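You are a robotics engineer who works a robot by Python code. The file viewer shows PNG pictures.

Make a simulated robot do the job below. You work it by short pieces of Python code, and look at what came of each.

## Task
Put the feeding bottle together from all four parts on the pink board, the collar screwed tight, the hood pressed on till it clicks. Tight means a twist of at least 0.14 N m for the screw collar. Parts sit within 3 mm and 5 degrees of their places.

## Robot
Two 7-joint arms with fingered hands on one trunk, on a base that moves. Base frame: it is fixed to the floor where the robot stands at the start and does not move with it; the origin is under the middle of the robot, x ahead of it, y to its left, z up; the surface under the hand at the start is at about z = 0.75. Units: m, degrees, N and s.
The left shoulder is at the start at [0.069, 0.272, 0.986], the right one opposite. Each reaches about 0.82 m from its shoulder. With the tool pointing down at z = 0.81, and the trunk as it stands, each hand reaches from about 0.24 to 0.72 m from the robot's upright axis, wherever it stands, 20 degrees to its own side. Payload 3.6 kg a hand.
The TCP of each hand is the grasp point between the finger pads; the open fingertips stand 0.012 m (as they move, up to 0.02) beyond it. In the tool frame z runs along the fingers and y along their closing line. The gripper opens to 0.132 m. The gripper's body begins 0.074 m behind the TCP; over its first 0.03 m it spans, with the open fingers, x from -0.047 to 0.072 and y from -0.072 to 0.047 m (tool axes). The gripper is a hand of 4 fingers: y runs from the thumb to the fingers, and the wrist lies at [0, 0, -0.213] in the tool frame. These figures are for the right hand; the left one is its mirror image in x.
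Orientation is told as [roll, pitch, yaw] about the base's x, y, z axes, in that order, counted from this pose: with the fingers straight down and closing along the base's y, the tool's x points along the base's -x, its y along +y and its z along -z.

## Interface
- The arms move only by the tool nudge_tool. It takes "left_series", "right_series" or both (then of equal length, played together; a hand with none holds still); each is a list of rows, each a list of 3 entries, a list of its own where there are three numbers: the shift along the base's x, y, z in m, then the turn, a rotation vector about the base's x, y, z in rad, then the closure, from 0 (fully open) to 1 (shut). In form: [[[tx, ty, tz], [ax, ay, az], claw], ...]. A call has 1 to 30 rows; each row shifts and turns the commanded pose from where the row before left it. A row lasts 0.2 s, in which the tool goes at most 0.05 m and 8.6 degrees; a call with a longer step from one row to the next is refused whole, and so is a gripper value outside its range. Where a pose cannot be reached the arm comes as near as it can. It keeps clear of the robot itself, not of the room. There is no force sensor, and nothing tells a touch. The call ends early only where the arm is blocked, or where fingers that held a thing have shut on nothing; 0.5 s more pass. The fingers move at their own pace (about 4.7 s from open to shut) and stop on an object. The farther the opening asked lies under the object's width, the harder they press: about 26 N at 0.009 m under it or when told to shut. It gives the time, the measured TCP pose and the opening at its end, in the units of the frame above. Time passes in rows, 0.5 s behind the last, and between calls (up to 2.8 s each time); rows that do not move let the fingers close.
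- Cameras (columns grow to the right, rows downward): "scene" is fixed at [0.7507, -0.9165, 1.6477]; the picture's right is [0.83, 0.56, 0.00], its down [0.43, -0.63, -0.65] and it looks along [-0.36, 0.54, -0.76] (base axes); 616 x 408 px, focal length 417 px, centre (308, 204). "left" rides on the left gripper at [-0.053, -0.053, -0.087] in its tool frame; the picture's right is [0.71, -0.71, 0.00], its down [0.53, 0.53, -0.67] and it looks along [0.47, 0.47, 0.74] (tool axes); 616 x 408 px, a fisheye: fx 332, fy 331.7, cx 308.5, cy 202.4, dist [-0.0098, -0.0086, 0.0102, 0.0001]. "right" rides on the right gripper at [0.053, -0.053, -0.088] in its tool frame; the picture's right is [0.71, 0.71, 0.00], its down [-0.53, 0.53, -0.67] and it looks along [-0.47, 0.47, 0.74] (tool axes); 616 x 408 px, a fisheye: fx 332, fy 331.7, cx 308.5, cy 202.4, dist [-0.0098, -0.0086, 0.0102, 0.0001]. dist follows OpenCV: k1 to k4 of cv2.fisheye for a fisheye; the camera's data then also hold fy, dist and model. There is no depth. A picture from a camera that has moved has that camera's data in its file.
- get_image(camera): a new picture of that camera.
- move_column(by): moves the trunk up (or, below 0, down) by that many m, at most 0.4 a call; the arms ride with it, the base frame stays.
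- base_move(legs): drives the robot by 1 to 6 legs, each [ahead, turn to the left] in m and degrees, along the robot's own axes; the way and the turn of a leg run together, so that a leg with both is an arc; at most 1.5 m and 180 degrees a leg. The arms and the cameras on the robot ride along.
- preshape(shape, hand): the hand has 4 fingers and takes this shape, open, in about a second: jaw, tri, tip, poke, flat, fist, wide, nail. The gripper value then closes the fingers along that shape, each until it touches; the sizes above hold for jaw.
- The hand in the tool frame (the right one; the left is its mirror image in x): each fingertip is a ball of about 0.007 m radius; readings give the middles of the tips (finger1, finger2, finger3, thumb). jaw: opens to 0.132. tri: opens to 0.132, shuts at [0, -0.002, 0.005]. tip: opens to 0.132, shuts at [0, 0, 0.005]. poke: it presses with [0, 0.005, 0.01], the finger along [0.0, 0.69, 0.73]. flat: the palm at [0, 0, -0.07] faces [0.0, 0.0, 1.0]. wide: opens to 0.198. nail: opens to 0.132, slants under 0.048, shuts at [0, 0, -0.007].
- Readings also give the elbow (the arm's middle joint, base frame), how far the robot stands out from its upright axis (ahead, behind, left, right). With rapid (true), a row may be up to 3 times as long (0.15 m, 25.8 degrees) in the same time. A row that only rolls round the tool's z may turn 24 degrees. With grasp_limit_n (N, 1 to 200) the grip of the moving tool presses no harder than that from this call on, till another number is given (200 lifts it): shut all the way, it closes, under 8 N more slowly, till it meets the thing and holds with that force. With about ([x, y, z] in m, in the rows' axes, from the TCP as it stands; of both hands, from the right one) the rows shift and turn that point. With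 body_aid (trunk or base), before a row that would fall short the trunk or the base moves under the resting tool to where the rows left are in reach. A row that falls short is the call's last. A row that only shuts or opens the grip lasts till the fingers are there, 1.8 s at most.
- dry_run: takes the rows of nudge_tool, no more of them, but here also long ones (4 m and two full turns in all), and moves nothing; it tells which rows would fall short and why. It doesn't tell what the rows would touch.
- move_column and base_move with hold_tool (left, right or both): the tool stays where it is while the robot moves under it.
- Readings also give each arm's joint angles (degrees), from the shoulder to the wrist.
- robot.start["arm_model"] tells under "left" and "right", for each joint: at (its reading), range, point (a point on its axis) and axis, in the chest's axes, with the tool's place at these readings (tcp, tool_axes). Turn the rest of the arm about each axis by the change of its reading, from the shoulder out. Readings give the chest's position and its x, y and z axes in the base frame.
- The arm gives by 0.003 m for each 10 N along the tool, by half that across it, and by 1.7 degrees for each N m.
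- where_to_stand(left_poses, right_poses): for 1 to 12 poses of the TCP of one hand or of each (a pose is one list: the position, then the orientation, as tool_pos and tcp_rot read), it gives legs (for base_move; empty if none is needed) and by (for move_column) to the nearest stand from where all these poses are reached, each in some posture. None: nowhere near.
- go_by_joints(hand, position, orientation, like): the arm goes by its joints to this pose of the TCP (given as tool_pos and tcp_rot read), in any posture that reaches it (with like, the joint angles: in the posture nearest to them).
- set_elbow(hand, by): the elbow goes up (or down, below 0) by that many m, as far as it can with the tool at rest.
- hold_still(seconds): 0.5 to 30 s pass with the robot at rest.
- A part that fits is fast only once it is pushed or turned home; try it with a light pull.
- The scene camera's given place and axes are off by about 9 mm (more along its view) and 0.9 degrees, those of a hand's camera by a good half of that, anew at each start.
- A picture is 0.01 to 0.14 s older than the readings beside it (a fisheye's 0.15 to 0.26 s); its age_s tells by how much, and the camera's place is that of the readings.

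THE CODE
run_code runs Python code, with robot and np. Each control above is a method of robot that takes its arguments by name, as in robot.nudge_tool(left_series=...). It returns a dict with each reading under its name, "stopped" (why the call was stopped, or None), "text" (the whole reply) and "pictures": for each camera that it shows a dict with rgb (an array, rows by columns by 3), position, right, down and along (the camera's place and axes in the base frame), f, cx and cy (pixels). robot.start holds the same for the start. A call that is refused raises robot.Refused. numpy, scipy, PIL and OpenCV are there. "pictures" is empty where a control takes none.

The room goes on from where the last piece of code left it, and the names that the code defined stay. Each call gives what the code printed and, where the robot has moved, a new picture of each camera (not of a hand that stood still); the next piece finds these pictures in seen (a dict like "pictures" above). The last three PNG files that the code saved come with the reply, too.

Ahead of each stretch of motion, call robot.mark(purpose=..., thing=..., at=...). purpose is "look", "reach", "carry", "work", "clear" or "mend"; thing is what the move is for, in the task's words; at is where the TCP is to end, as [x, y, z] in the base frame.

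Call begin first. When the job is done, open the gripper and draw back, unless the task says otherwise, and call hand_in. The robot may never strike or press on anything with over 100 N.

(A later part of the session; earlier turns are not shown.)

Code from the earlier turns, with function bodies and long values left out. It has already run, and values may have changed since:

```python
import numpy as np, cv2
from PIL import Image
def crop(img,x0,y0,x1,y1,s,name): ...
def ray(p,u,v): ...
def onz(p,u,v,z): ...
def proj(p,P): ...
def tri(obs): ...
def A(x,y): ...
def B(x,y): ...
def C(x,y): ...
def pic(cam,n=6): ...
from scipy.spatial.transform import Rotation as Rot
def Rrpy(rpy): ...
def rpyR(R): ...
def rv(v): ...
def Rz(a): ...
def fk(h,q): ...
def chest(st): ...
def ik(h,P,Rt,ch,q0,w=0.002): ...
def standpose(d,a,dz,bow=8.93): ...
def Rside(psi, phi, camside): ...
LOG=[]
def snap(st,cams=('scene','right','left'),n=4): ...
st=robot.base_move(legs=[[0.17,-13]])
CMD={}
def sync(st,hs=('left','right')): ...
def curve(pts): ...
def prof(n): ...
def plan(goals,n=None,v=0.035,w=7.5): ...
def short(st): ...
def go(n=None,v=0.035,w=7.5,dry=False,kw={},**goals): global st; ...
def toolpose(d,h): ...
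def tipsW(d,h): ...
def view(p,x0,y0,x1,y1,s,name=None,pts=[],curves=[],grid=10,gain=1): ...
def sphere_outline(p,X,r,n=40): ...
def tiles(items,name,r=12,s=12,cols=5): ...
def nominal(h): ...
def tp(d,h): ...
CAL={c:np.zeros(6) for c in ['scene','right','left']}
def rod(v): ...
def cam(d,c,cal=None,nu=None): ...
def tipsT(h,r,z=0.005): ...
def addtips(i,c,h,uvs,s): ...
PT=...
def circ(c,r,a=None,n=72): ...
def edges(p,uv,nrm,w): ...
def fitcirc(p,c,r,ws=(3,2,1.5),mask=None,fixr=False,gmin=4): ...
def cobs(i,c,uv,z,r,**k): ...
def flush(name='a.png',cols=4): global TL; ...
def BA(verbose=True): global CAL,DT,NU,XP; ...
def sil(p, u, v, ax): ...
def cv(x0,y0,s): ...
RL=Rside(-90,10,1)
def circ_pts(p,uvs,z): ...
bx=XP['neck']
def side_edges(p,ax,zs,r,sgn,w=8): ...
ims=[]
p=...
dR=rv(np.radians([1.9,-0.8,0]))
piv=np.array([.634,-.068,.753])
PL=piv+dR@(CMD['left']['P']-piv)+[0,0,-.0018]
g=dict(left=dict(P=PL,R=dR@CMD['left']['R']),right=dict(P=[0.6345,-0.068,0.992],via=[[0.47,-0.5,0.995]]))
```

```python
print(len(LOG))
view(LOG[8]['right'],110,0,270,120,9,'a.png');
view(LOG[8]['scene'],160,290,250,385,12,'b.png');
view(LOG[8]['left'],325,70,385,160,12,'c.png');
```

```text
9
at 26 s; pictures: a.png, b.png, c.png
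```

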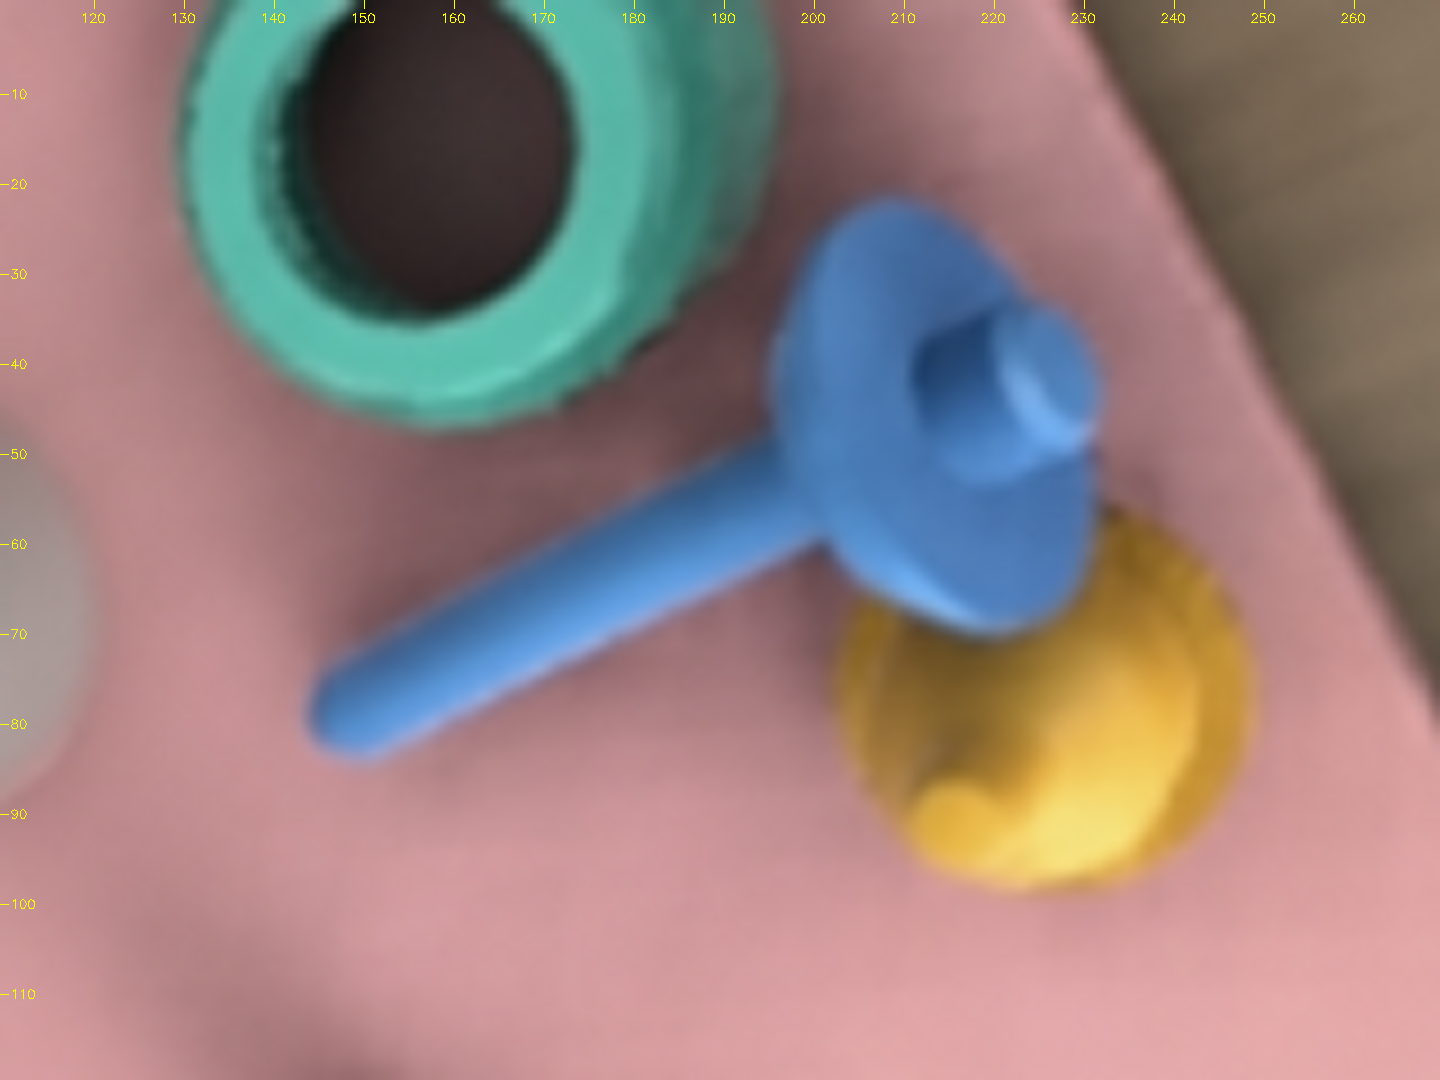

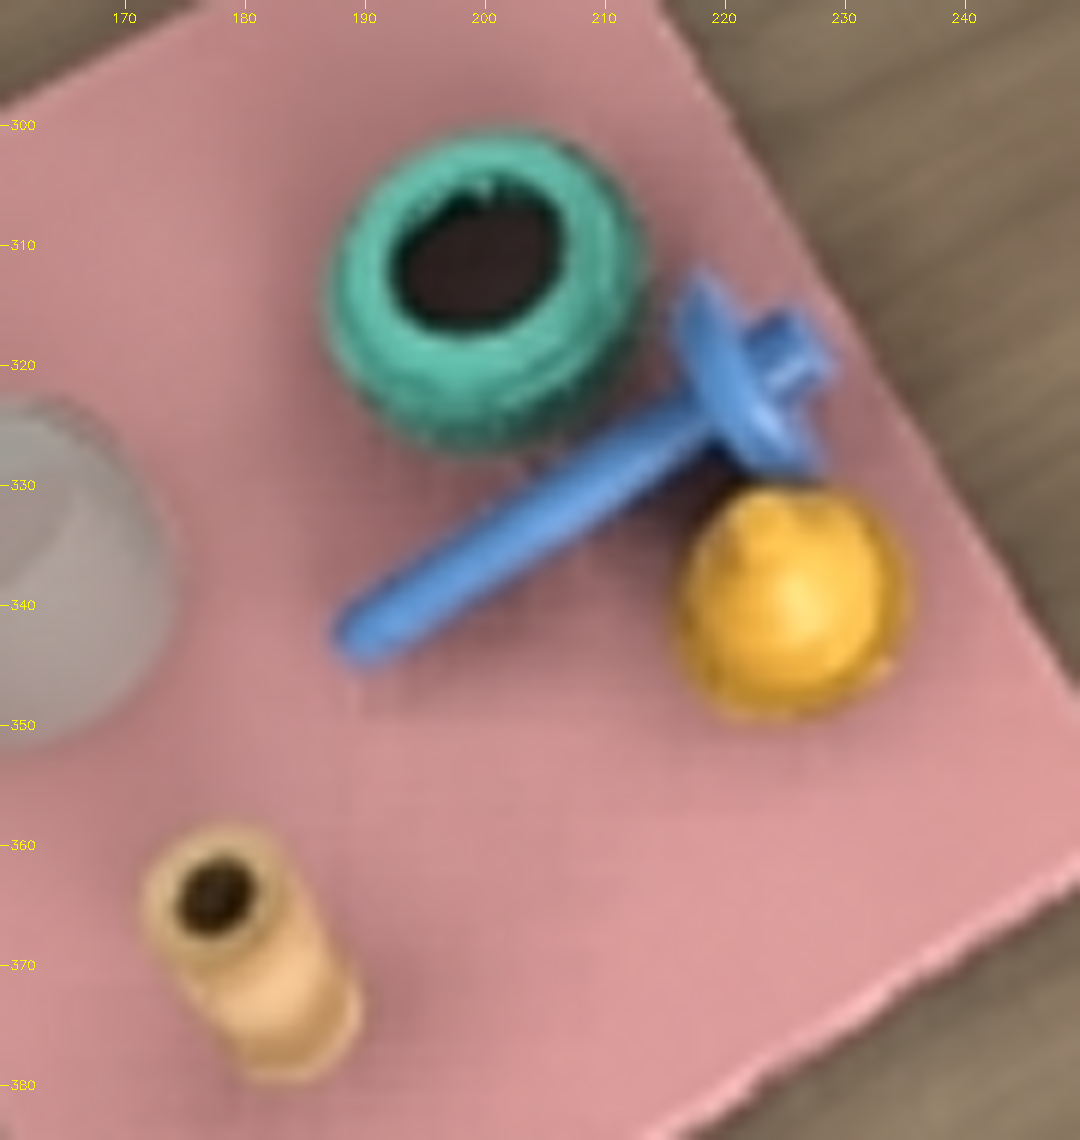

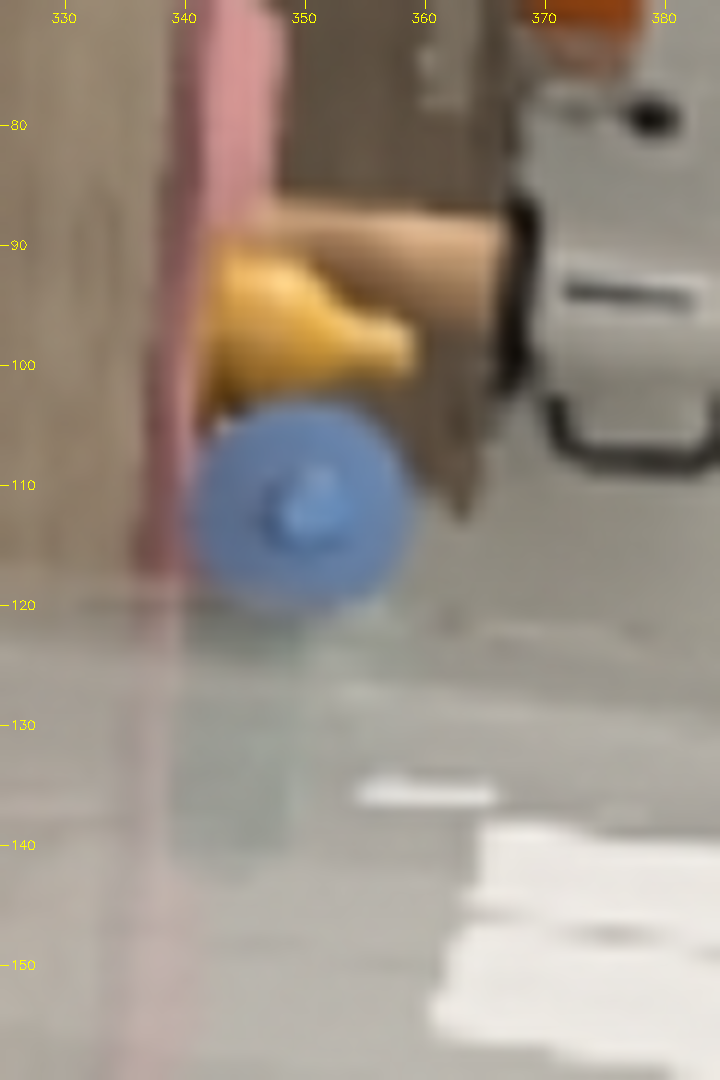

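```python
Image.fromarray(np.hstack([view(LOG[i]['right'],240,105,380,250,6,gain=1.5) for i in (6,7)])).save('a.png')
```

```text
at 26 s; pictures: a.png
```

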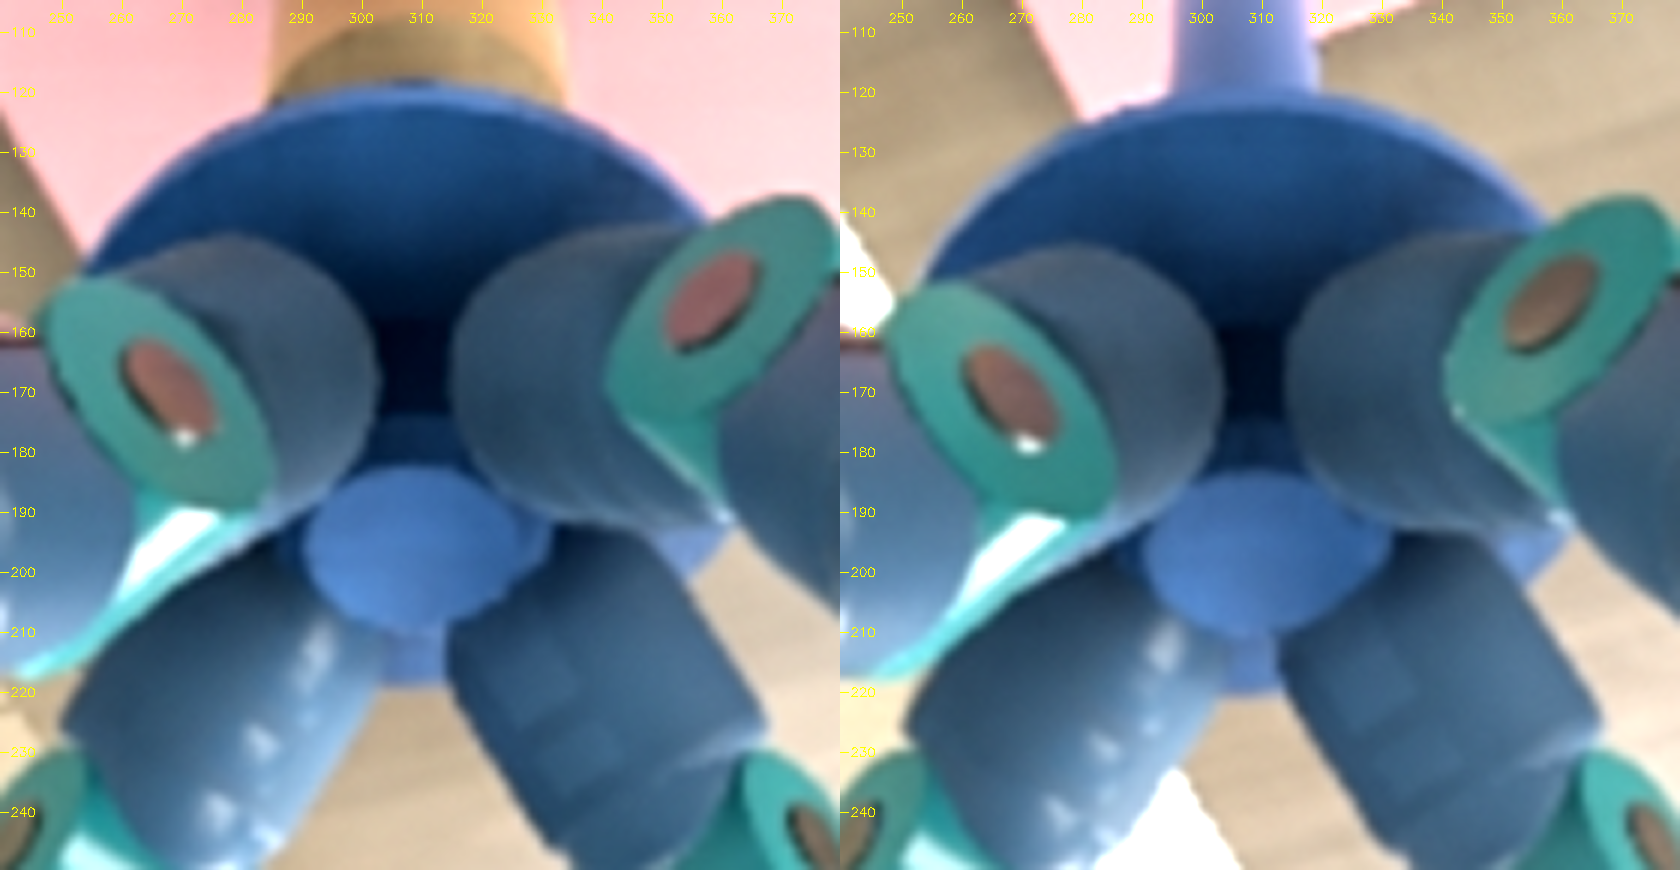

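```python
PT['c3'].append((8,'right',291.3,122.3))
tiles([(8,'right',291.3,122.3),(8,'right',34,14),(8,'right',151,184),(8,'right',132,161),(7,'right',306.5,71),(8,'scene',177.6,364.2),(7,'right',476,62)],'c.png')
Dr=cv(110,0,9);Ds=cv(160,290,12);Dl=cv(325,70,12)
pr,ps,pl=cam(LOG[8],'right'),cam(LOG[8],'scene'),cam(LOG[8],'left')
print('knob top',tri([(pr,*Dr(1058,366)),(ps,*Ds(812,340)),(pl,*Dl(316,508))]))
print('tip',tri([(pr,*Dr(356,714)),(ps,*Ds(364,638))]))
print('teat top',tri([(pr,*Dr(955,830)),(ps,*Ds(762,513)),(pl,*Dl(412,347))]))
print('collar',tri([(pr,*Dr(412,142)),(ps,*Ds(477,256))]))
print('stand',tri([(pr,132,161),(ps,*Ds(217,897)),(cam(LOG[7],'right'),306.5,71)]))
# finger joints in tool frame from the hubs (thumb, finger1), hub half width 0.009
t_,M_=nominal('right');pc=dict(LOG[5]['right']);M_=M_@rod(CAL['right'][3:]);pc.update(position=t_+CAL['right'][:3],right=M_[:,0],down=M_[:,1],along=M_[:,2])
def onplane(p,u,v,k,val):
    d=ray(p,u,v);return p['position']+d*(val-p['position'][k])/d[k]
for nm,L in [('r.0215',[(248,155),(169,173),(388,134),(453,170)]),('r.012',[(268,169),(192,181),(358,155),(418,187)]),('r.063',[(134,77),(84,143),(487,73),(533,147)])]:
    print(nm,onplane(pc,*L[0],0,.009),onplane(pc,*L[1],0,.011),onplane(pc,*L[2],1,-.009),onplane(pc,*L[3],1,-.0095))
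```

```text
knob top (array([ 0.3714, -0.6779,  0.7841]), [array([0.8329, 1.2895]), array([0.0405, 0.3239]), array([0.0204, 0.8145])])
tip (array([ 0.3331, -0.7616,  0.7669]), [array([0.7   , 0.0839]), array([-0.3141, -0.1067])])
teat top (array([ 0.3924, -0.7129,  0.7994]), [array([1.4618, 0.425 ]), array([-0.1651,  0.6422]), array([0.1966, 0.7705])])
collar (array([ 0.3065, -0.6992,  0.7831]), [array([0.6169, 0.1025]), array([-0.2324, -0.0848])])
stand (array([ 0.3671, -0.8157,  0.8154]), [array([ 0.3083, -0.3352]), array([-0.1494, -0.1329]), array([-0.0256,  0.633 ])])
r.0215 [ 0.009  -0.0302 -0.0161] [ 0.011  -0.0454 -0.0403] [ 0.0368 -0.009  -0.0133] [ 0.0463 -0.0095 -0.0385]
r.012 [ 0.009  -0.0236 -0.0156] [ 0.011  -0.0409 -0.0385] [ 0.027  -0.009  -0.0126] [ 0.0388 -0.0095 -0.0368]
r.063 [ 0.009  -0.0638 -0.0191] [ 0.011  -0.0605 -0.0463] [ 0.0653 -0.009  -0.0182] [ 0.0604 -0.0095 -0.0453]
at 26 s; pictures: c.png
```

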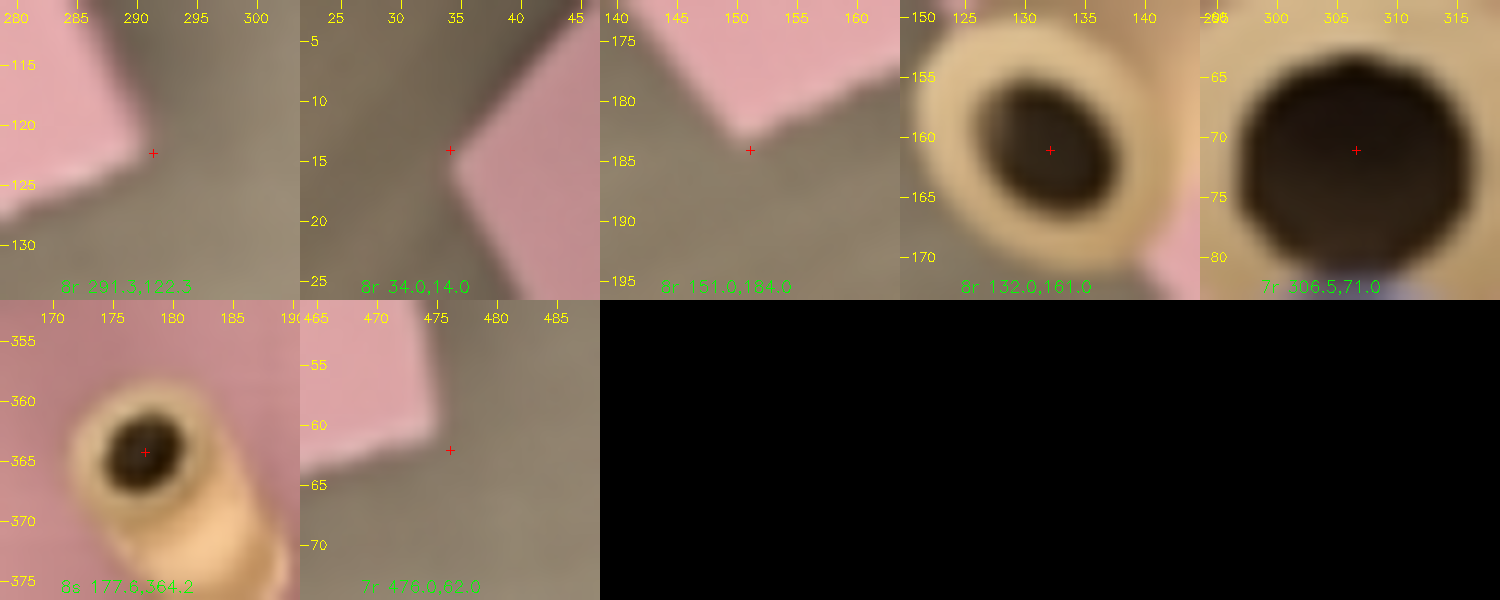

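```python
PT['c3'][-1]=(8,'right',290.9,122.5);PT['c3'].append((7,'right',475.2,60.9));PT['c2'].append((8,'right',33.7,15.7))
PT['stand']=[(8,'right',131.7,160.8),(8,'scene',177.5,364.2),(7,'right',306.6,72.6)]
PT['knob2']=[(8,'right',*Dr(1058,366),.7),(8,'scene',*Ds(812,340),.6),(8,'left',*Dl(316,508),.6)]
PT['tip2']=[(8,'right',*Dr(356,714)),(8,'scene',*Ds(364,638))]
PT['teat2']=[(8,'right',*Dr(955,830),.7),(8,'scene',*Ds(762,513),.6),(8,'left',*Dl(412,347))]
PT['collar2']=[(8,'right',*Dr(412,142),.7),(8,'scene',*Ds(477,256))]
BA()
ax=XP['knob2']-XP['tip2'];print(np.linalg.norm(ax));ax/=np.linalg.norm(ax);hd=np.degrees(np.arctan2(ax[1],ax[0]));print(ax,hd,np.degrees(np.arcsin(ax[2])))
RG=Rrpy([0,0,hd-135])
def align(a,b):
    c=np.cross(a,b);s=np.linalg.norm(c);return rv(c/s*np.arctan2(s,a@b)) if s>1e-9 else np.eye(3)
ch=chest(st)
for H in [-68,-50]:
    RF=Rz(H-hd)@align(ax,np.array([0,0,1.]))@RG;dv=Rot.from_matrix(RF@RG.T).as_rotvec();print(H,RF[:,2],np.degrees(np.linalg.norm(dv)))
    q=ik('right',[.35,-.726,.78],RG,ch,st['right_joint angles'])[0]
    for s in np.linspace(0,1,11):
        q,e,er,pts=ik('right',np.array([.35,-.726,.86])*(1-s)+np.array([.367,-.816,.885])*s,rv(dv*s)@RG,ch,q);print(q.round(),round(e,4),pts[3],pts[5])
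view(LOG[8]['right'],45,30,135,115,10,'a.png');
```

```text
tip 0 right right 3 [-2.3507  0.3404]
tip 3 left left 0 [0.4319 2.6777]
c2 [ 0.1698 -0.7896  0.7602] [[0.3, 0.1], [-0.3, 0.0], [-0.2, -0.1]]
c3 [ 0.4702 -0.7069  0.7603] [[-0.0, -0.3], [-0.3, -0.3], [-0.2, 0.2], [0.4, 0.0], [-0.1, 0.1]]
c1 [ 0.2391 -0.6132  0.7602] [[-0.1, -0.3], [0.3, -0.2]]
t2 [0.537  0.2463 0.7533] [[0.8, -0.3], [0.4, -0.1]]
t3 [1.0136 0.0442 0.7532] [[-0.2, -0.4], [-0.0, 0.2], [-0.4, 0.3]]
t1 [ 0.0951 -0.8034  0.7533] [[0.2, 0.6], [0.3, 0.9]]
collar [ 0.3101 -0.6991  0.7839] [[0.1, -0.0], [-0.0, 0.0]]
disc [ 0.3676 -0.8163  0.8471] [[0.0, 0.2], [-0.1, 0.2], [0.1, -0.1]]
teat [ 0.3866 -0.7128  0.7621] [[0.0, -0.0], [-0.0, 0.0]]
neck [ 0.6343 -0.068   0.8767] [[0.3, 0.3], [0.6, -0.0], [-0.3, -0.3], [-0.0, 1.1]]
bot [ 0.6344 -0.0679  0.7549] [[-0.2, -0.4], [-0.1, -0.4], [0.0, -0.6]]
knob [ 0.368  -0.8163  0.8588] [[0.2, 0.2], [-0.1, -0.1]]
t4 [ 0.5679 -1.0039  0.7533] [[-0.4, 0.0], [0.6, -0.2]]
stand [ 0.3675 -0.816   0.8157] [[-0.0, 0.1], [0.1, 0.1], [-0.0, -0.1]]
knob2 [ 0.3709 -0.6774  0.7843] [[0.0, 0.2], [0.1, -0.0], [-0.1, 0.4]]
tip2 [ 0.3333 -0.7617  0.7671] [[0.1, 0.0], [-0.2, -0.1]]
teat2 [ 0.392  -0.7128  0.7999] [[0.2, -0.1], [-0.2, 0.4], [0.2, 0.3]]
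collar2 [ 0.3068 -0.6993  0.7833] [[0.1, 0.0], [-0.1, -0.0]]
tip offs [ 0.001  -0.0014] [0.0002 0.001 ]
scene [-2.4186 -4.6683  1.3426] [0.5686 0.1976 0.2297] sd [1.8 1.5 2.1] [0.13 0.1  0.06]
right [-2.8302  2.6209  3.0145] [ 1.0972  0.1116 -0.1349] sd [0.3 0.4 1.1] [0.1  0.11 0.11]
left [-4.7212  2.2993  6.1145] [ 0.1441 -0.3819 -0.206 ] sd [0.4 0.4 1.1] [0.08 0.09 0.13]
0.09387653230300749
[0.4006 0.8978 0.1831] 65.95240720010504 10.550616630037558
-68 [ 0.3683 -0.9115 -0.1831] 144.9869047298381
[ 54. 107. -75.  80. 112. -70. -45.] 0.0 [ 0.1116 -0.5874  1.1609] [ 0.35   -0.7259  1.0728]
[ 52. 112. -77.  83. 120. -58. -40.] 0.0 [ 0.0907 -0.5817  1.1758] [ 0.3161 -0.7309  1.0723]
[ 50. 116. -81.  87. 127. -44. -35.] 0.0 [ 0.073  -0.5749  1.189 ] [ 0.2845 -0.7294  1.0659]
[ 50. 119. -86.  92. 133. -30. -30.] 0.0 [ 0.0593 -0.5685  1.1987] [ 0.2575 -0.7221  1.0541]
[ 50. 121. -90.  96. 139. -15. -26.] 0.0 [ 0.05   -0.5641  1.2041] [ 0.2368 -0.71    1.0379]
[ 50. 122. -94. 101. 144.  -0. -21.] 0.0 [ 0.0461 -0.5626  1.2051] [ 0.2238 -0.6945  1.0185]
[ 50. 121. -97. 105. 149.  15. -16.] 0.0 [ 0.048  -0.5647  1.2015] [ 0.2196 -0.6771  0.9973]
[ 50. 119. -99. 107. 155.  29. -11.] 0.0 [ 0.0556 -0.57    1.1931] [ 0.2244 -0.6595  0.9757]
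[  51.  115. -100.  109.  161.   44.   -5.] 0.0 [ 0.0686 -0.5772  1.1805] [ 0.2381 -0.6434  0.9554]
[  98.  111. -147.  106.  164.   56.    1.] 0.0007 [ 0.0863 -0.5838  1.1646] [ 0.2575 -0.6313  0.9361]
[  86.  106. -139.  104.  164.   66.   17.] 0.0065 [ 0.1119 -0.5876  1.1592] [ 0.2626 -0.6306  0.9158]
-50 [ 0.6319 -0.7531 -0.1831] 131.86098515700158
[ 54. 107. -75.  80. 112. -70. -45.] 0.0 [ 0.1116 -0.5874  1.1609] [ 0.35   -0.7259  1.0728]
[ 52. 111. -77.  81. 121. -59. -43.] 0.0 [ 0.094  -0.583   1.1729] [ 0.3177 -0.7368  1.0726]
[ 51. 114. -81.  83. 131. -48. -42.] 0.0 [ 0.0787 -0.5777  1.1837] [ 0.2863 -0.7421  1.067 ]
[ 51. 117. -86.  86. 143. -37. -43.] 0.0 [ 0.066  -0.5726  1.1918] [ 0.2578 -0.7419  1.0565]
[ 54. 119. -94.  89. 157. -26. -48.] 0.0 [ 0.0547 -0.5689  1.1953] [ 0.2336 -0.7368  1.0417]
[  78.  122. -117.   92.  164.  -17.  -50.] 0.0 [ 0.0335 -0.5674  1.1824] [ 0.2151 -0.7274  1.0236]
[ 101.  126. -136.   94.  164.   -8.  -47.] 0.0 [ 0.0088 -0.5648  1.1564] [ 0.2033 -0.7147  1.0033]
[ 116.  132. -146.   96.  164.    2.  -45.] 0.0 [-0.011  -0.5602  1.1237] [ 0.1991 -0.7     0.9819]
[ 105.  125. -147.   99.  128.   22.    8.] 0.0 [ 0.0165 -0.569   1.15  ] [ 0.2027 -0.6843  0.9608]
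[  97.  117. -147.  101.  137.   39.   16.] 0.0 [ 0.0503 -0.5776  1.1615] [ 0.214  -0.6691  0.941 ]
[  93.  110. -147.  102.  147.   54.   23.] 0.0 [ 0.0858 -0.5842  1.163 ] [ 0.2324 -0.6556  0.9239]
at 26 s; pictures: a.png
```

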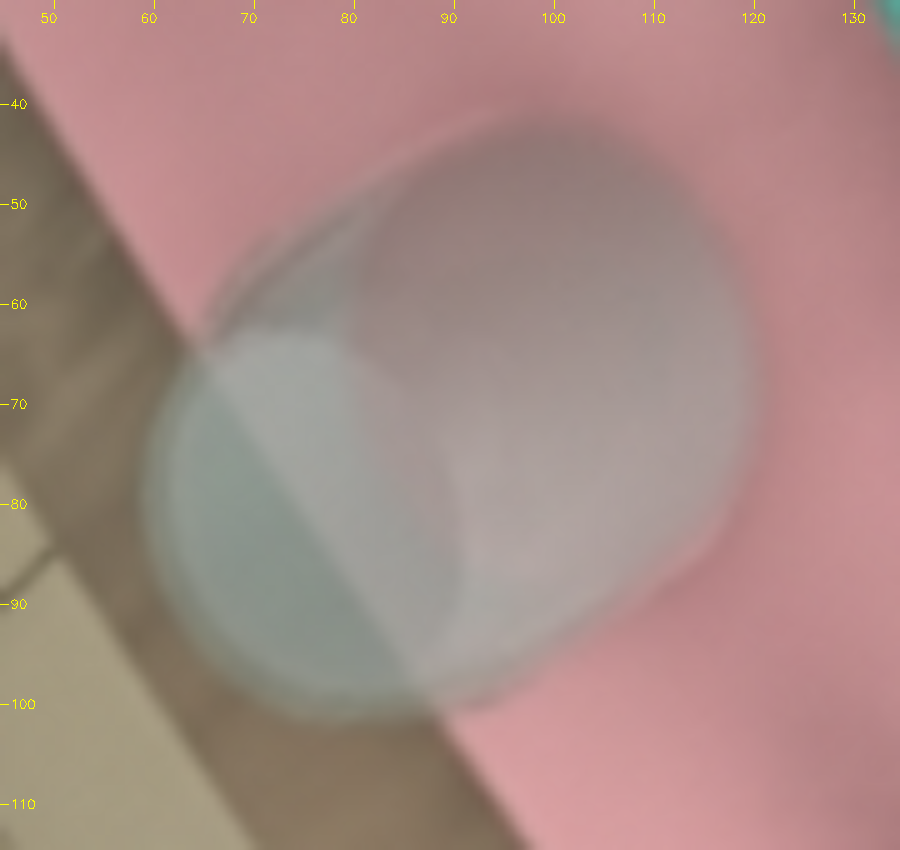

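```python
def plan(goals,n=None,v=0.035,w=7.5):
    G={};N=1
    for h,g in goals.items():
        c0=CMD[h];P=np.array(g.get('P',c0['P']),float)
        if 'Rf' in g: Rf=g['Rf']
        else:
            dv=Rot.from_matrix(g.get('R',c0['R'])@c0['R'].T).as_rotvec();Rf=(lambda s,dv=dv,Ra=c0['R']:rv(dv*s)@Ra)
        c,s=curve([c0['P']]+list(g.get('via',[]))+[P])
        G[h]=(c,s,Rf,g.get('c',c0['c']),P,Rf(1.))
    def rots(h,N):
        Rs=[CMD[h]['R']]+[G[h][2](x) for x in prof(N)[1:]]
        return [Rot.from_matrix(Rs[i+1]@Rs[i].T).as_rotvec() for i in range(N)]
    if n: N=n
    for h in G:
        while N<80 and (np.diff(prof(N)).max()*G[h][1][-1]>v or np.degrees(np.linalg.norm(rots(h,N),axis=1).max())>w): N+=1
    u=prof(N);out={}
    for h,(c,s,Rf,cl,P,Rt) in G.items():
        X=np.c_[[np.interp(u*s[-1],s,c[:,i]) for i in range(3)]].T if s[-1]>1e-9 else np.tile(P,(N+1,1))
        c0=CMD[h]['c'];rs=rots(h,N)
        out[h+'_series']=[[[float(x) for x in X[i+1]-X[i]],[float(x) for x in rs[i]],float(cl if goals[h].get('now') else c0+(cl-c0)*(i+1)/N)] for i in range(N)]
    return out,G
def tiltR(t,H): return rv(Rz(H)@np.array([0,-np.radians(t),0]))
print(tiltR(80,-68)@[0,0,-1])
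def Rpath(H,H0=-115,T=79.4): return lambda s:tiltR(T*s,H0+(H-H0)*s)@Rz((H-hd)*s)@RG
for H in [-68,-80]:
    q=ik('right',[.35,-.726,.78],RG,ch,st['right_joint angles'])[0];Rf=Rpath(H)
    for s in np.linspace(0,1,11):
        q,e,er,pts=ik('right',np.array([.35,-.726,.86])*(1-s)+np.array([.367,-.816,.885])*s,Rf(s),ch,q);print(q.round(),round(e,4),pts[3],pts[5],Rf(s)@RG.T@ax)
    rows=[[list(np.array([.35,-.726,.78])-CMD['right']['P']),list(Rot.from_matrix(RG@CMD['right']['R'].T).as_rotvec()),1],[[0,0,.08],[0,0,0],1]]
    for k in range(12): rows.append([[.017/12,-.09/12,.025/12],list(Rot.from_matrix(Rf((k+1)/12)@Rf(k/12).T).as_rotvec()),1])
    rows.append([[0,0,-.047],[0,0,0],1])
    print(robot.dry_run(right_series=rows)['text'])
pr=cam(LOG[8],'right',nu=NU[8,'right']);Dh=cv(45,30,10)
print('hood',circ_pts(pr,[Dh(*q) for q in [(550,110),(680,165),(750,280),(768,400),(745,505),(440,145)]],.7603))
print(tri([(pr,*Dh(313,512)),(cam(LOG[0],'scene'),140+195/11-.45,295+410/11-.45)]))
```

```text
[ 0.3689 -0.9131 -0.1736]
[ 54. 107. -75.  80. 112. -70. -45.] 0.0 [ 0.1116 -0.5874  1.1609] [ 0.35   -0.7259  1.0728] [0.4006 0.8978 0.1831]
[ 55. 106. -74.  83. 102. -70. -25.] 0.0 [ 0.1135 -0.5874  1.1611] [ 0.3619 -0.7073  1.0733] [0.6033 0.7958 0.0516]
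[ 55. 106. -74.  88.  92. -70.  -4.] 0.0 [ 0.1137 -0.5873  1.1616] [ 0.3691 -0.6878  1.0697] [ 0.7675  0.6396 -0.0436]
[ 55. 107. -74.  92.  82. -70.  17.] 0.0 [ 0.1123 -0.5871  1.1624] [ 0.3713 -0.6685  1.0622] [ 0.8899  0.4509 -0.0696]
[ 54. 107. -74.  96.  72. -69.  39.] 0.0 [ 0.1098 -0.5868  1.1631] [ 0.3689 -0.6506  1.051 ] [ 0.9656  0.2598 -0.0091]
[ 52. 108. -75. 101.  61. -67.  61.] 0.0 [ 0.1067 -0.5865  1.1636] [ 0.362  -0.6351  1.0363] [0.9859 0.0975 0.1357]
[ 50. 108. -75. 104.  49. -66.  84.] 0.0 [ 0.1036 -0.5864  1.1635] [ 0.3513 -0.6229  1.0185] [ 0.9392 -0.0128  0.3433]
[ 47. 108. -77. 107.  36. -65. 108.] 0.0 [ 0.1011 -0.5865  1.1622] [ 0.3377 -0.6151  0.9979] [ 0.8145 -0.062   0.5769]
[ 44. 108. -78. 108.  23. -65. 133.] 0.0 [ 0.0999 -0.5873  1.1589] [ 0.3219 -0.612   0.975 ] [ 0.6079 -0.0587  0.7918]
[ 40. 107. -79. 108.   9. -66. 159.] 0.0 [ 0.1    -0.5888  1.1528] [ 0.3052 -0.6143  0.9502] [ 0.3283 -0.0271  0.9442]
[-18.  97. -16. 104.  -6. -66. 172.] 0.0 [ 0.0618 -0.5934  1.1017] [ 0.2885 -0.622   0.9241] [ 0.0003 -0.0008  1.    ]
every row is in reach
right fingertips at the last pose, as now bent (base frame): [[0.373, -0.82, 0.842], [0.365, -0.824, 0.843], [0.364, -0.822, 0.833], [0.373, -0.818, 0.833]]
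[ 54. 107. -75.  80. 112. -70. -45.] 0.0 [ 0.1116 -0.5874  1.1609] [ 0.35   -0.7259  1.0728] [0.4006 0.8978 0.1831]
[ 55. 106. -74.  83. 102. -71. -24.] 0.0 [ 0.114  -0.5875  1.1607] [ 0.3625 -0.7076  1.0733] [0.6199 0.783  0.0516]
[ 56. 106. -74.  87.  92. -71.  -2.] 0.0 [ 0.1157 -0.5877  1.1603] [ 0.3714 -0.6885  1.0697] [ 0.7936  0.6069 -0.0436]
[ 56. 106. -74.  91.  82. -72.  20.] 0.0 [ 0.1166 -0.5879  1.1595] [ 0.3766 -0.6697  1.0622] [ 0.9164  0.3941 -0.0696]
[ 55. 106. -74.  95.  72. -72.  42.] 0.0 [ 0.117  -0.5882  1.1582] [ 0.3781 -0.652   1.051 ] [ 0.984   0.1781 -0.0091]
[ 53. 105. -74.  98.  62. -72.  64.] 0.0 [ 0.1171 -0.5887  1.1561] [ 0.3762 -0.6362  1.0363] [ 0.9907 -0.0061  0.1357]
[ 51. 105. -75. 101.  51. -73.  87.] 0.0 [ 0.1171 -0.5895  1.153 ] [ 0.3711 -0.6231  1.0185] [ 0.9301 -0.1304  0.3433]
[ 49. 104. -75. 104.  40. -74. 109.] 0.0 [ 0.1173 -0.5905  1.1486] [ 0.3633 -0.6134  0.9979] [ 0.7967 -0.1803  0.5769]
[ 46. 104. -76. 105.  29. -75. 132.] 0.0 [ 0.1178 -0.5918  1.1422] [ 0.3535 -0.6077  0.975 ] [ 0.5896 -0.1592  0.7918]
[ 42. 102. -76. 105.  18. -76. 155.] 0.0 [ 0.1188 -0.5934  1.1336] [ 0.3423 -0.6064  0.9502] [ 0.3174 -0.0882  0.9442]
[ 14.  98. -47. 102.   5. -79. 172.] 0.0 [ 0.1021 -0.597   1.1014] [ 0.3306 -0.6099  0.9242] [ 0.0001 -0.0008  1.    ]
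every row is in reach
right fingertips at the last pose, as now bent (base frame): [[0.372, -0.822, 0.842], [0.363, -0.823, 0.843], [0.362, -0.822, 0.833], [0.372, -0.819, 0.833]]
hood (array([ 0.277 , -0.7888,  0.7603]), np.float64(0.027247011147821035), np.float64(0.0003899951572273949))
(array([ 0.2757, -0.7891,  0.8026]), [array([0.3852, 0.0764]), array([-0.1605, -0.1038])])
at 26 s; pictures: scene
```

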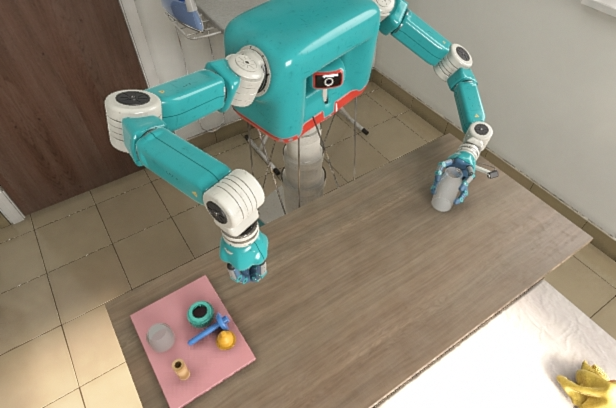

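```python
GP=XP['knob2']-.0537*ax;print(GP)
robot.mark(purpose='mend',thing='fallen vent insert',at=[GP[0],GP[1],0.778])
go(left=dict(P=PL+[0.0005,-0.0003,0.0012],R=dR@RL),right=dict(P=[GP[0],GP[1],0.826],R=RG,c=0.806,via=[[GP[0]+.005,GP[1]+.005,0.88]]),v=0.025,kw=dict(grasp_limit_n=18));snap(st);
Image.fromarray(np.hstack([view(cam(LOG[i],'scene'),415,145,495,225,10) for i in (4,-1)])).save('c.png')
p=cam(LOG[-1],'right')
view(p,180,30,440,290,4,'a.png',grid=20,curves=[proj(p,np.linspace(XP['tip2'],XP['knob2'],20))],pts=proj(p,[GP,tp(LOG[-1],'right')[0]*[1,1,0]+[0,0,GP[2]]]));print(tp(LOG[-1],'right')[0])
```

```text
[ 0.3494 -0.7256  0.7744]
stopped None clock 28.1
left [0.6337, -0.0637, 0.8085] [-74.0, 43.2, 10.9] w 0.0766 cmd [ 0.6344 -0.0649  0.806 ] 
  q [53.1, 37.0, -63.2, 77.4, -29.9, 33.1, -50.4] elb [0.4577, 0.3608, 0.9267] 
  tips [[-0.0439, -0.0002, 0.0057], [-0.0004, 0.0432, 0.0049], [0.0423, 0.0007, 0.005], [0.0, -0.0467, 0.0052]]
right [0.3484, -0.7238, 0.8276] [-0.2, 0.2, -69.3] w 0.026 cmd [ 0.3494 -0.7256  0.826 ] 
  q [53.4, 104.9, -78.4, 80.1, 112.4, -65.6, -45.1] elb [0.1166, -0.5879, 1.152] 
  tips [[0.0207, 0.0002, 0.005], [-0.0001, 0.0197, 0.0055], [-0.0201, 0.0001, 0.0051], [0.0006, -0.0187, 0.005]]
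[ 0.3476 -0.7241  0.828 ]
at 28 s; pictures: scene, right, c.png, a.png
```

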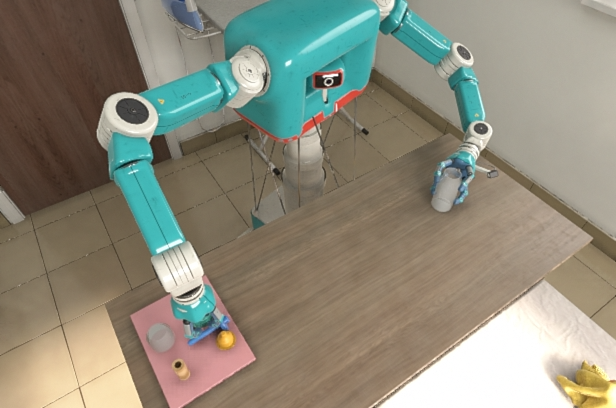

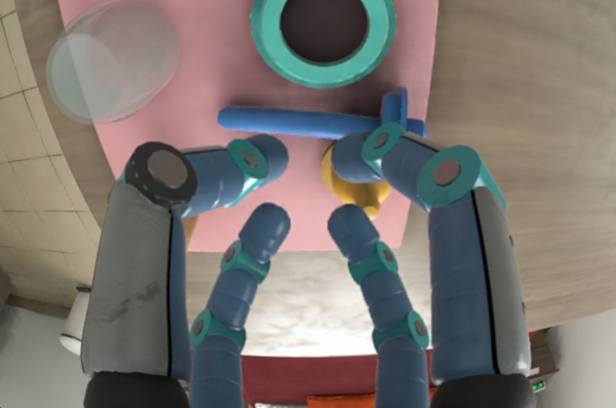

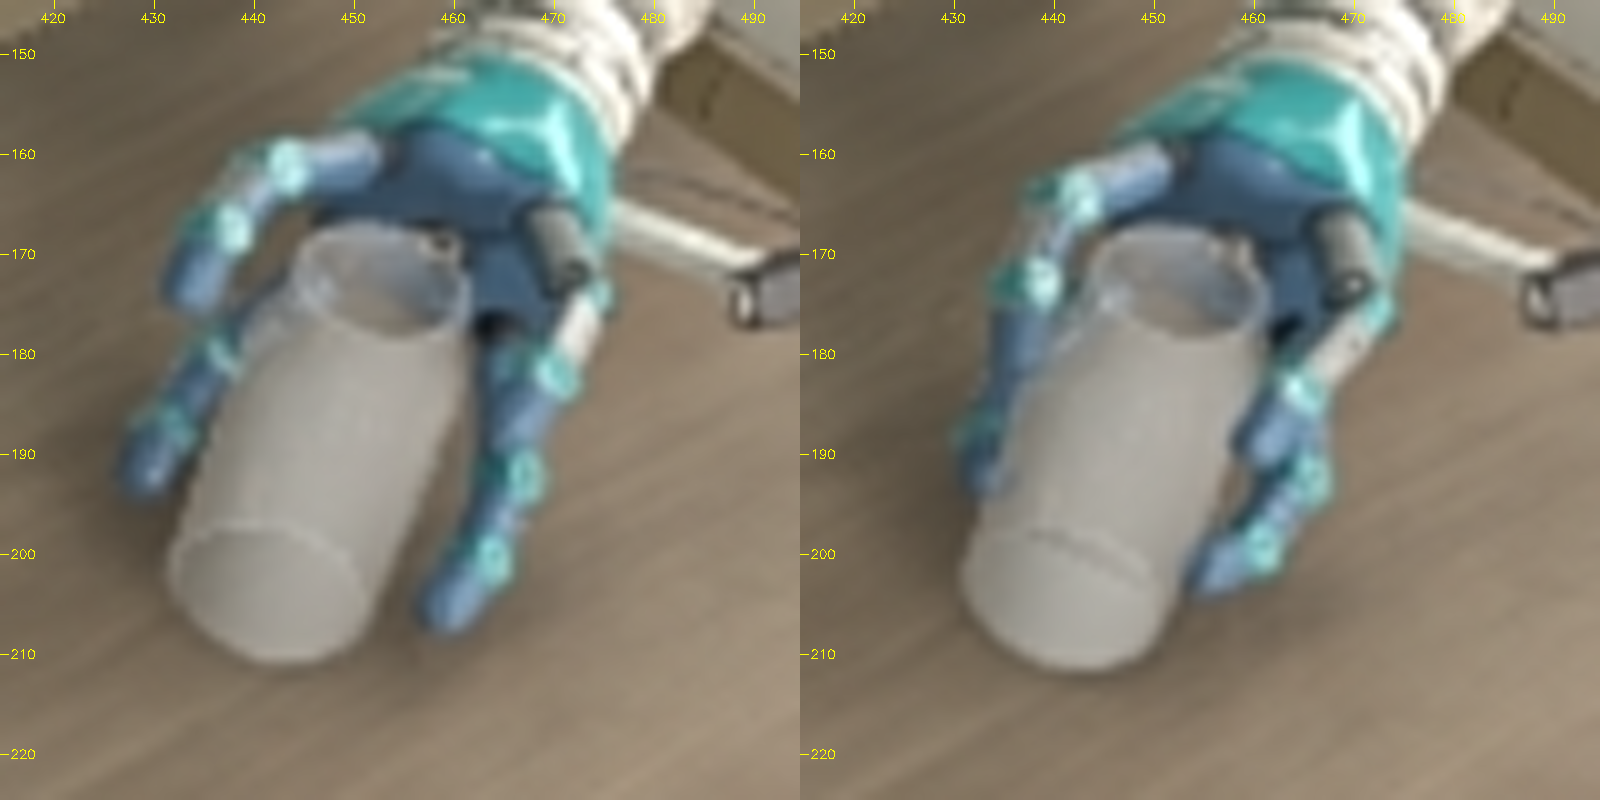

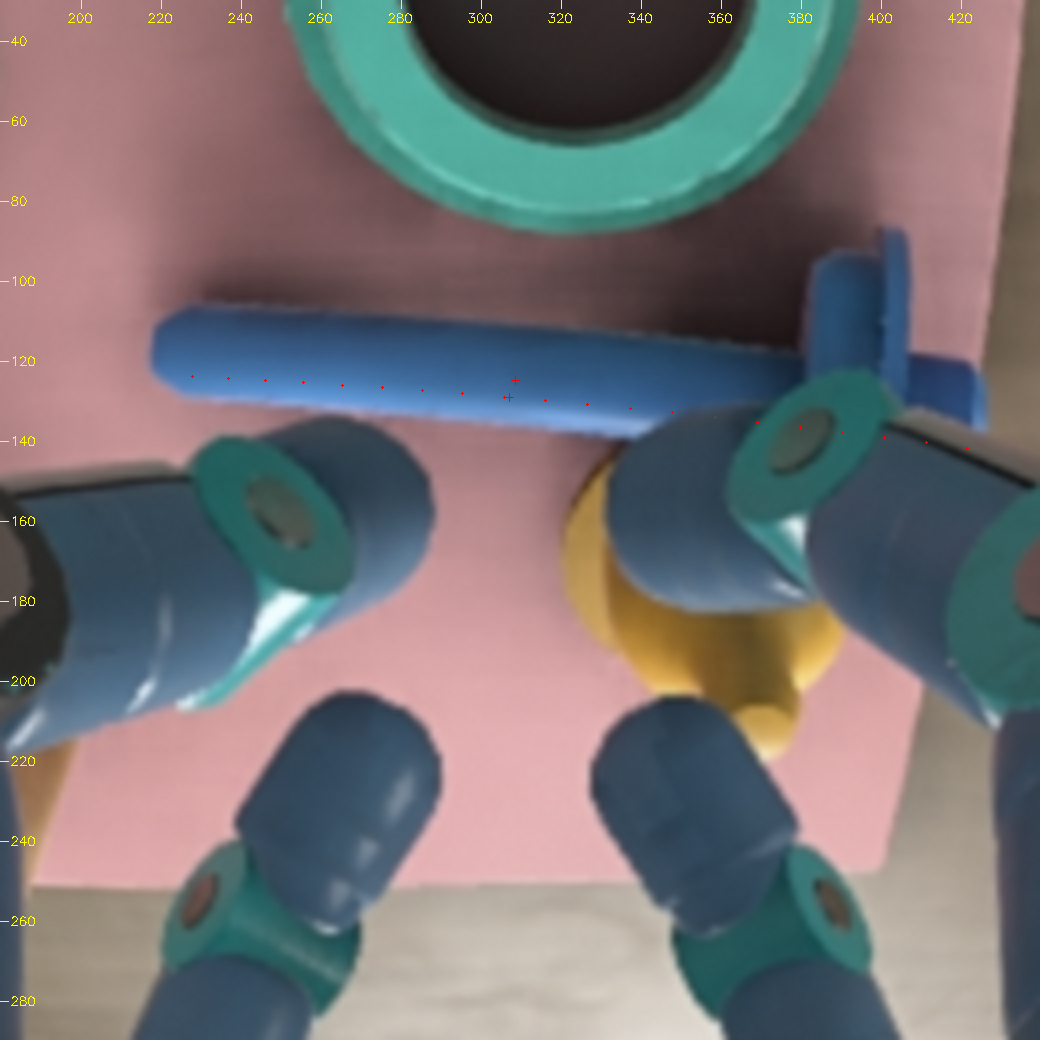

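```python
D_=cv(180,30,4)
PT['c3'].append((9,'right',*D_(883,872),.7))
PT['c4']=[(8,'right',150.6,183.7),(9,'right',*D_(28,886),1.)]
PT['teat2'].append((9,'right',*D_(763,729),.8))
PT['collar2'].append(cobs(9,'right',(324,22),.7835,.0168,ws=(4,2,1.5)))
PT['knob3']=[(9,'right',*D_(985,425),3.),(9,'scene',*Ds(812,340),.6),(9,'left',*Dl(316,508),.6)];del PT['knob3']
BA(False);flush('b.png')
p=cam(LOG[9],'right',nu=NU[9,'right']);print(NU[9,'right'],tp(LOG[9],'right')[0]+NU[9,'right'][:3])
for n in ['c3','c4','teat2','collar2']: print(n,XP[n],proj(p,XP[n])[0]-PT[n][-1][2:4])
print(onz(p,*D_(198,350),.7653),onz(p,*D_(510,372),.7738),onz(p,*D_(640,386),.7762))
Image.fromarray(np.vstack([np.hstack([view(LOG[i]['scene'],180,305,240,355,12) for i in (8,9)]),np.hstack([view(LOG[i]['left'],320,85,380,125,12) for i in (8,9)])])).save('a.png')
print('tube r',np.arccos(ray(p,*D_(510,322))@ray(p,*D_(505,423)))/2*np.linalg.norm(GP-p['position']))
```

```text
9 right [ 0.3058 -0.6987  0.7835] r 0.0171 e 0.18 49 (np.float64(324.21), np.float64(25.22))
tip offs [ 0.0011 -0.0018] [0.0002 0.001 ]
scene [-2.3344 -4.5656  1.9079] [0.5578 0.1961 0.213 ] sd [1.7 1.5 2.1] [0.13 0.1  0.06]
right [-2.8743  2.4345  2.2449] [ 1.1522  0.1565 -0.1092] sd [0.3 0.4 1.1] [0.1  0.11 0.11]
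left [-4.7667  2.1742  5.5978] [ 0.1299 -0.4088 -0.2251] sd [0.4 0.4 1.1] [0.08 0.09 0.13]
[ 0.0001 -0.0005  0.0015 -0.0005 -0.0003 -0.0003] [ 0.3477 -0.7246  0.8295]
c3 [ 0.4704 -0.7065  0.76  ] [0.471  0.0071]
c4 [ 0.4005 -0.8768  0.7624] [-30.858    1.6993]
teat2 [ 0.3916 -0.712   0.7987] [-0.4289  0.6317]
collar2 [ 0.3063 -0.6993  0.782 ] [ 0.0451 -0.0351]
[ 0.3317 -0.7613  0.7653] [ 0.3476 -0.7252  0.7738] [ 0.3543 -0.7116  0.7762]
tube r 0.006049202254302309
at 28 s; pictures: b.png, a.png
```

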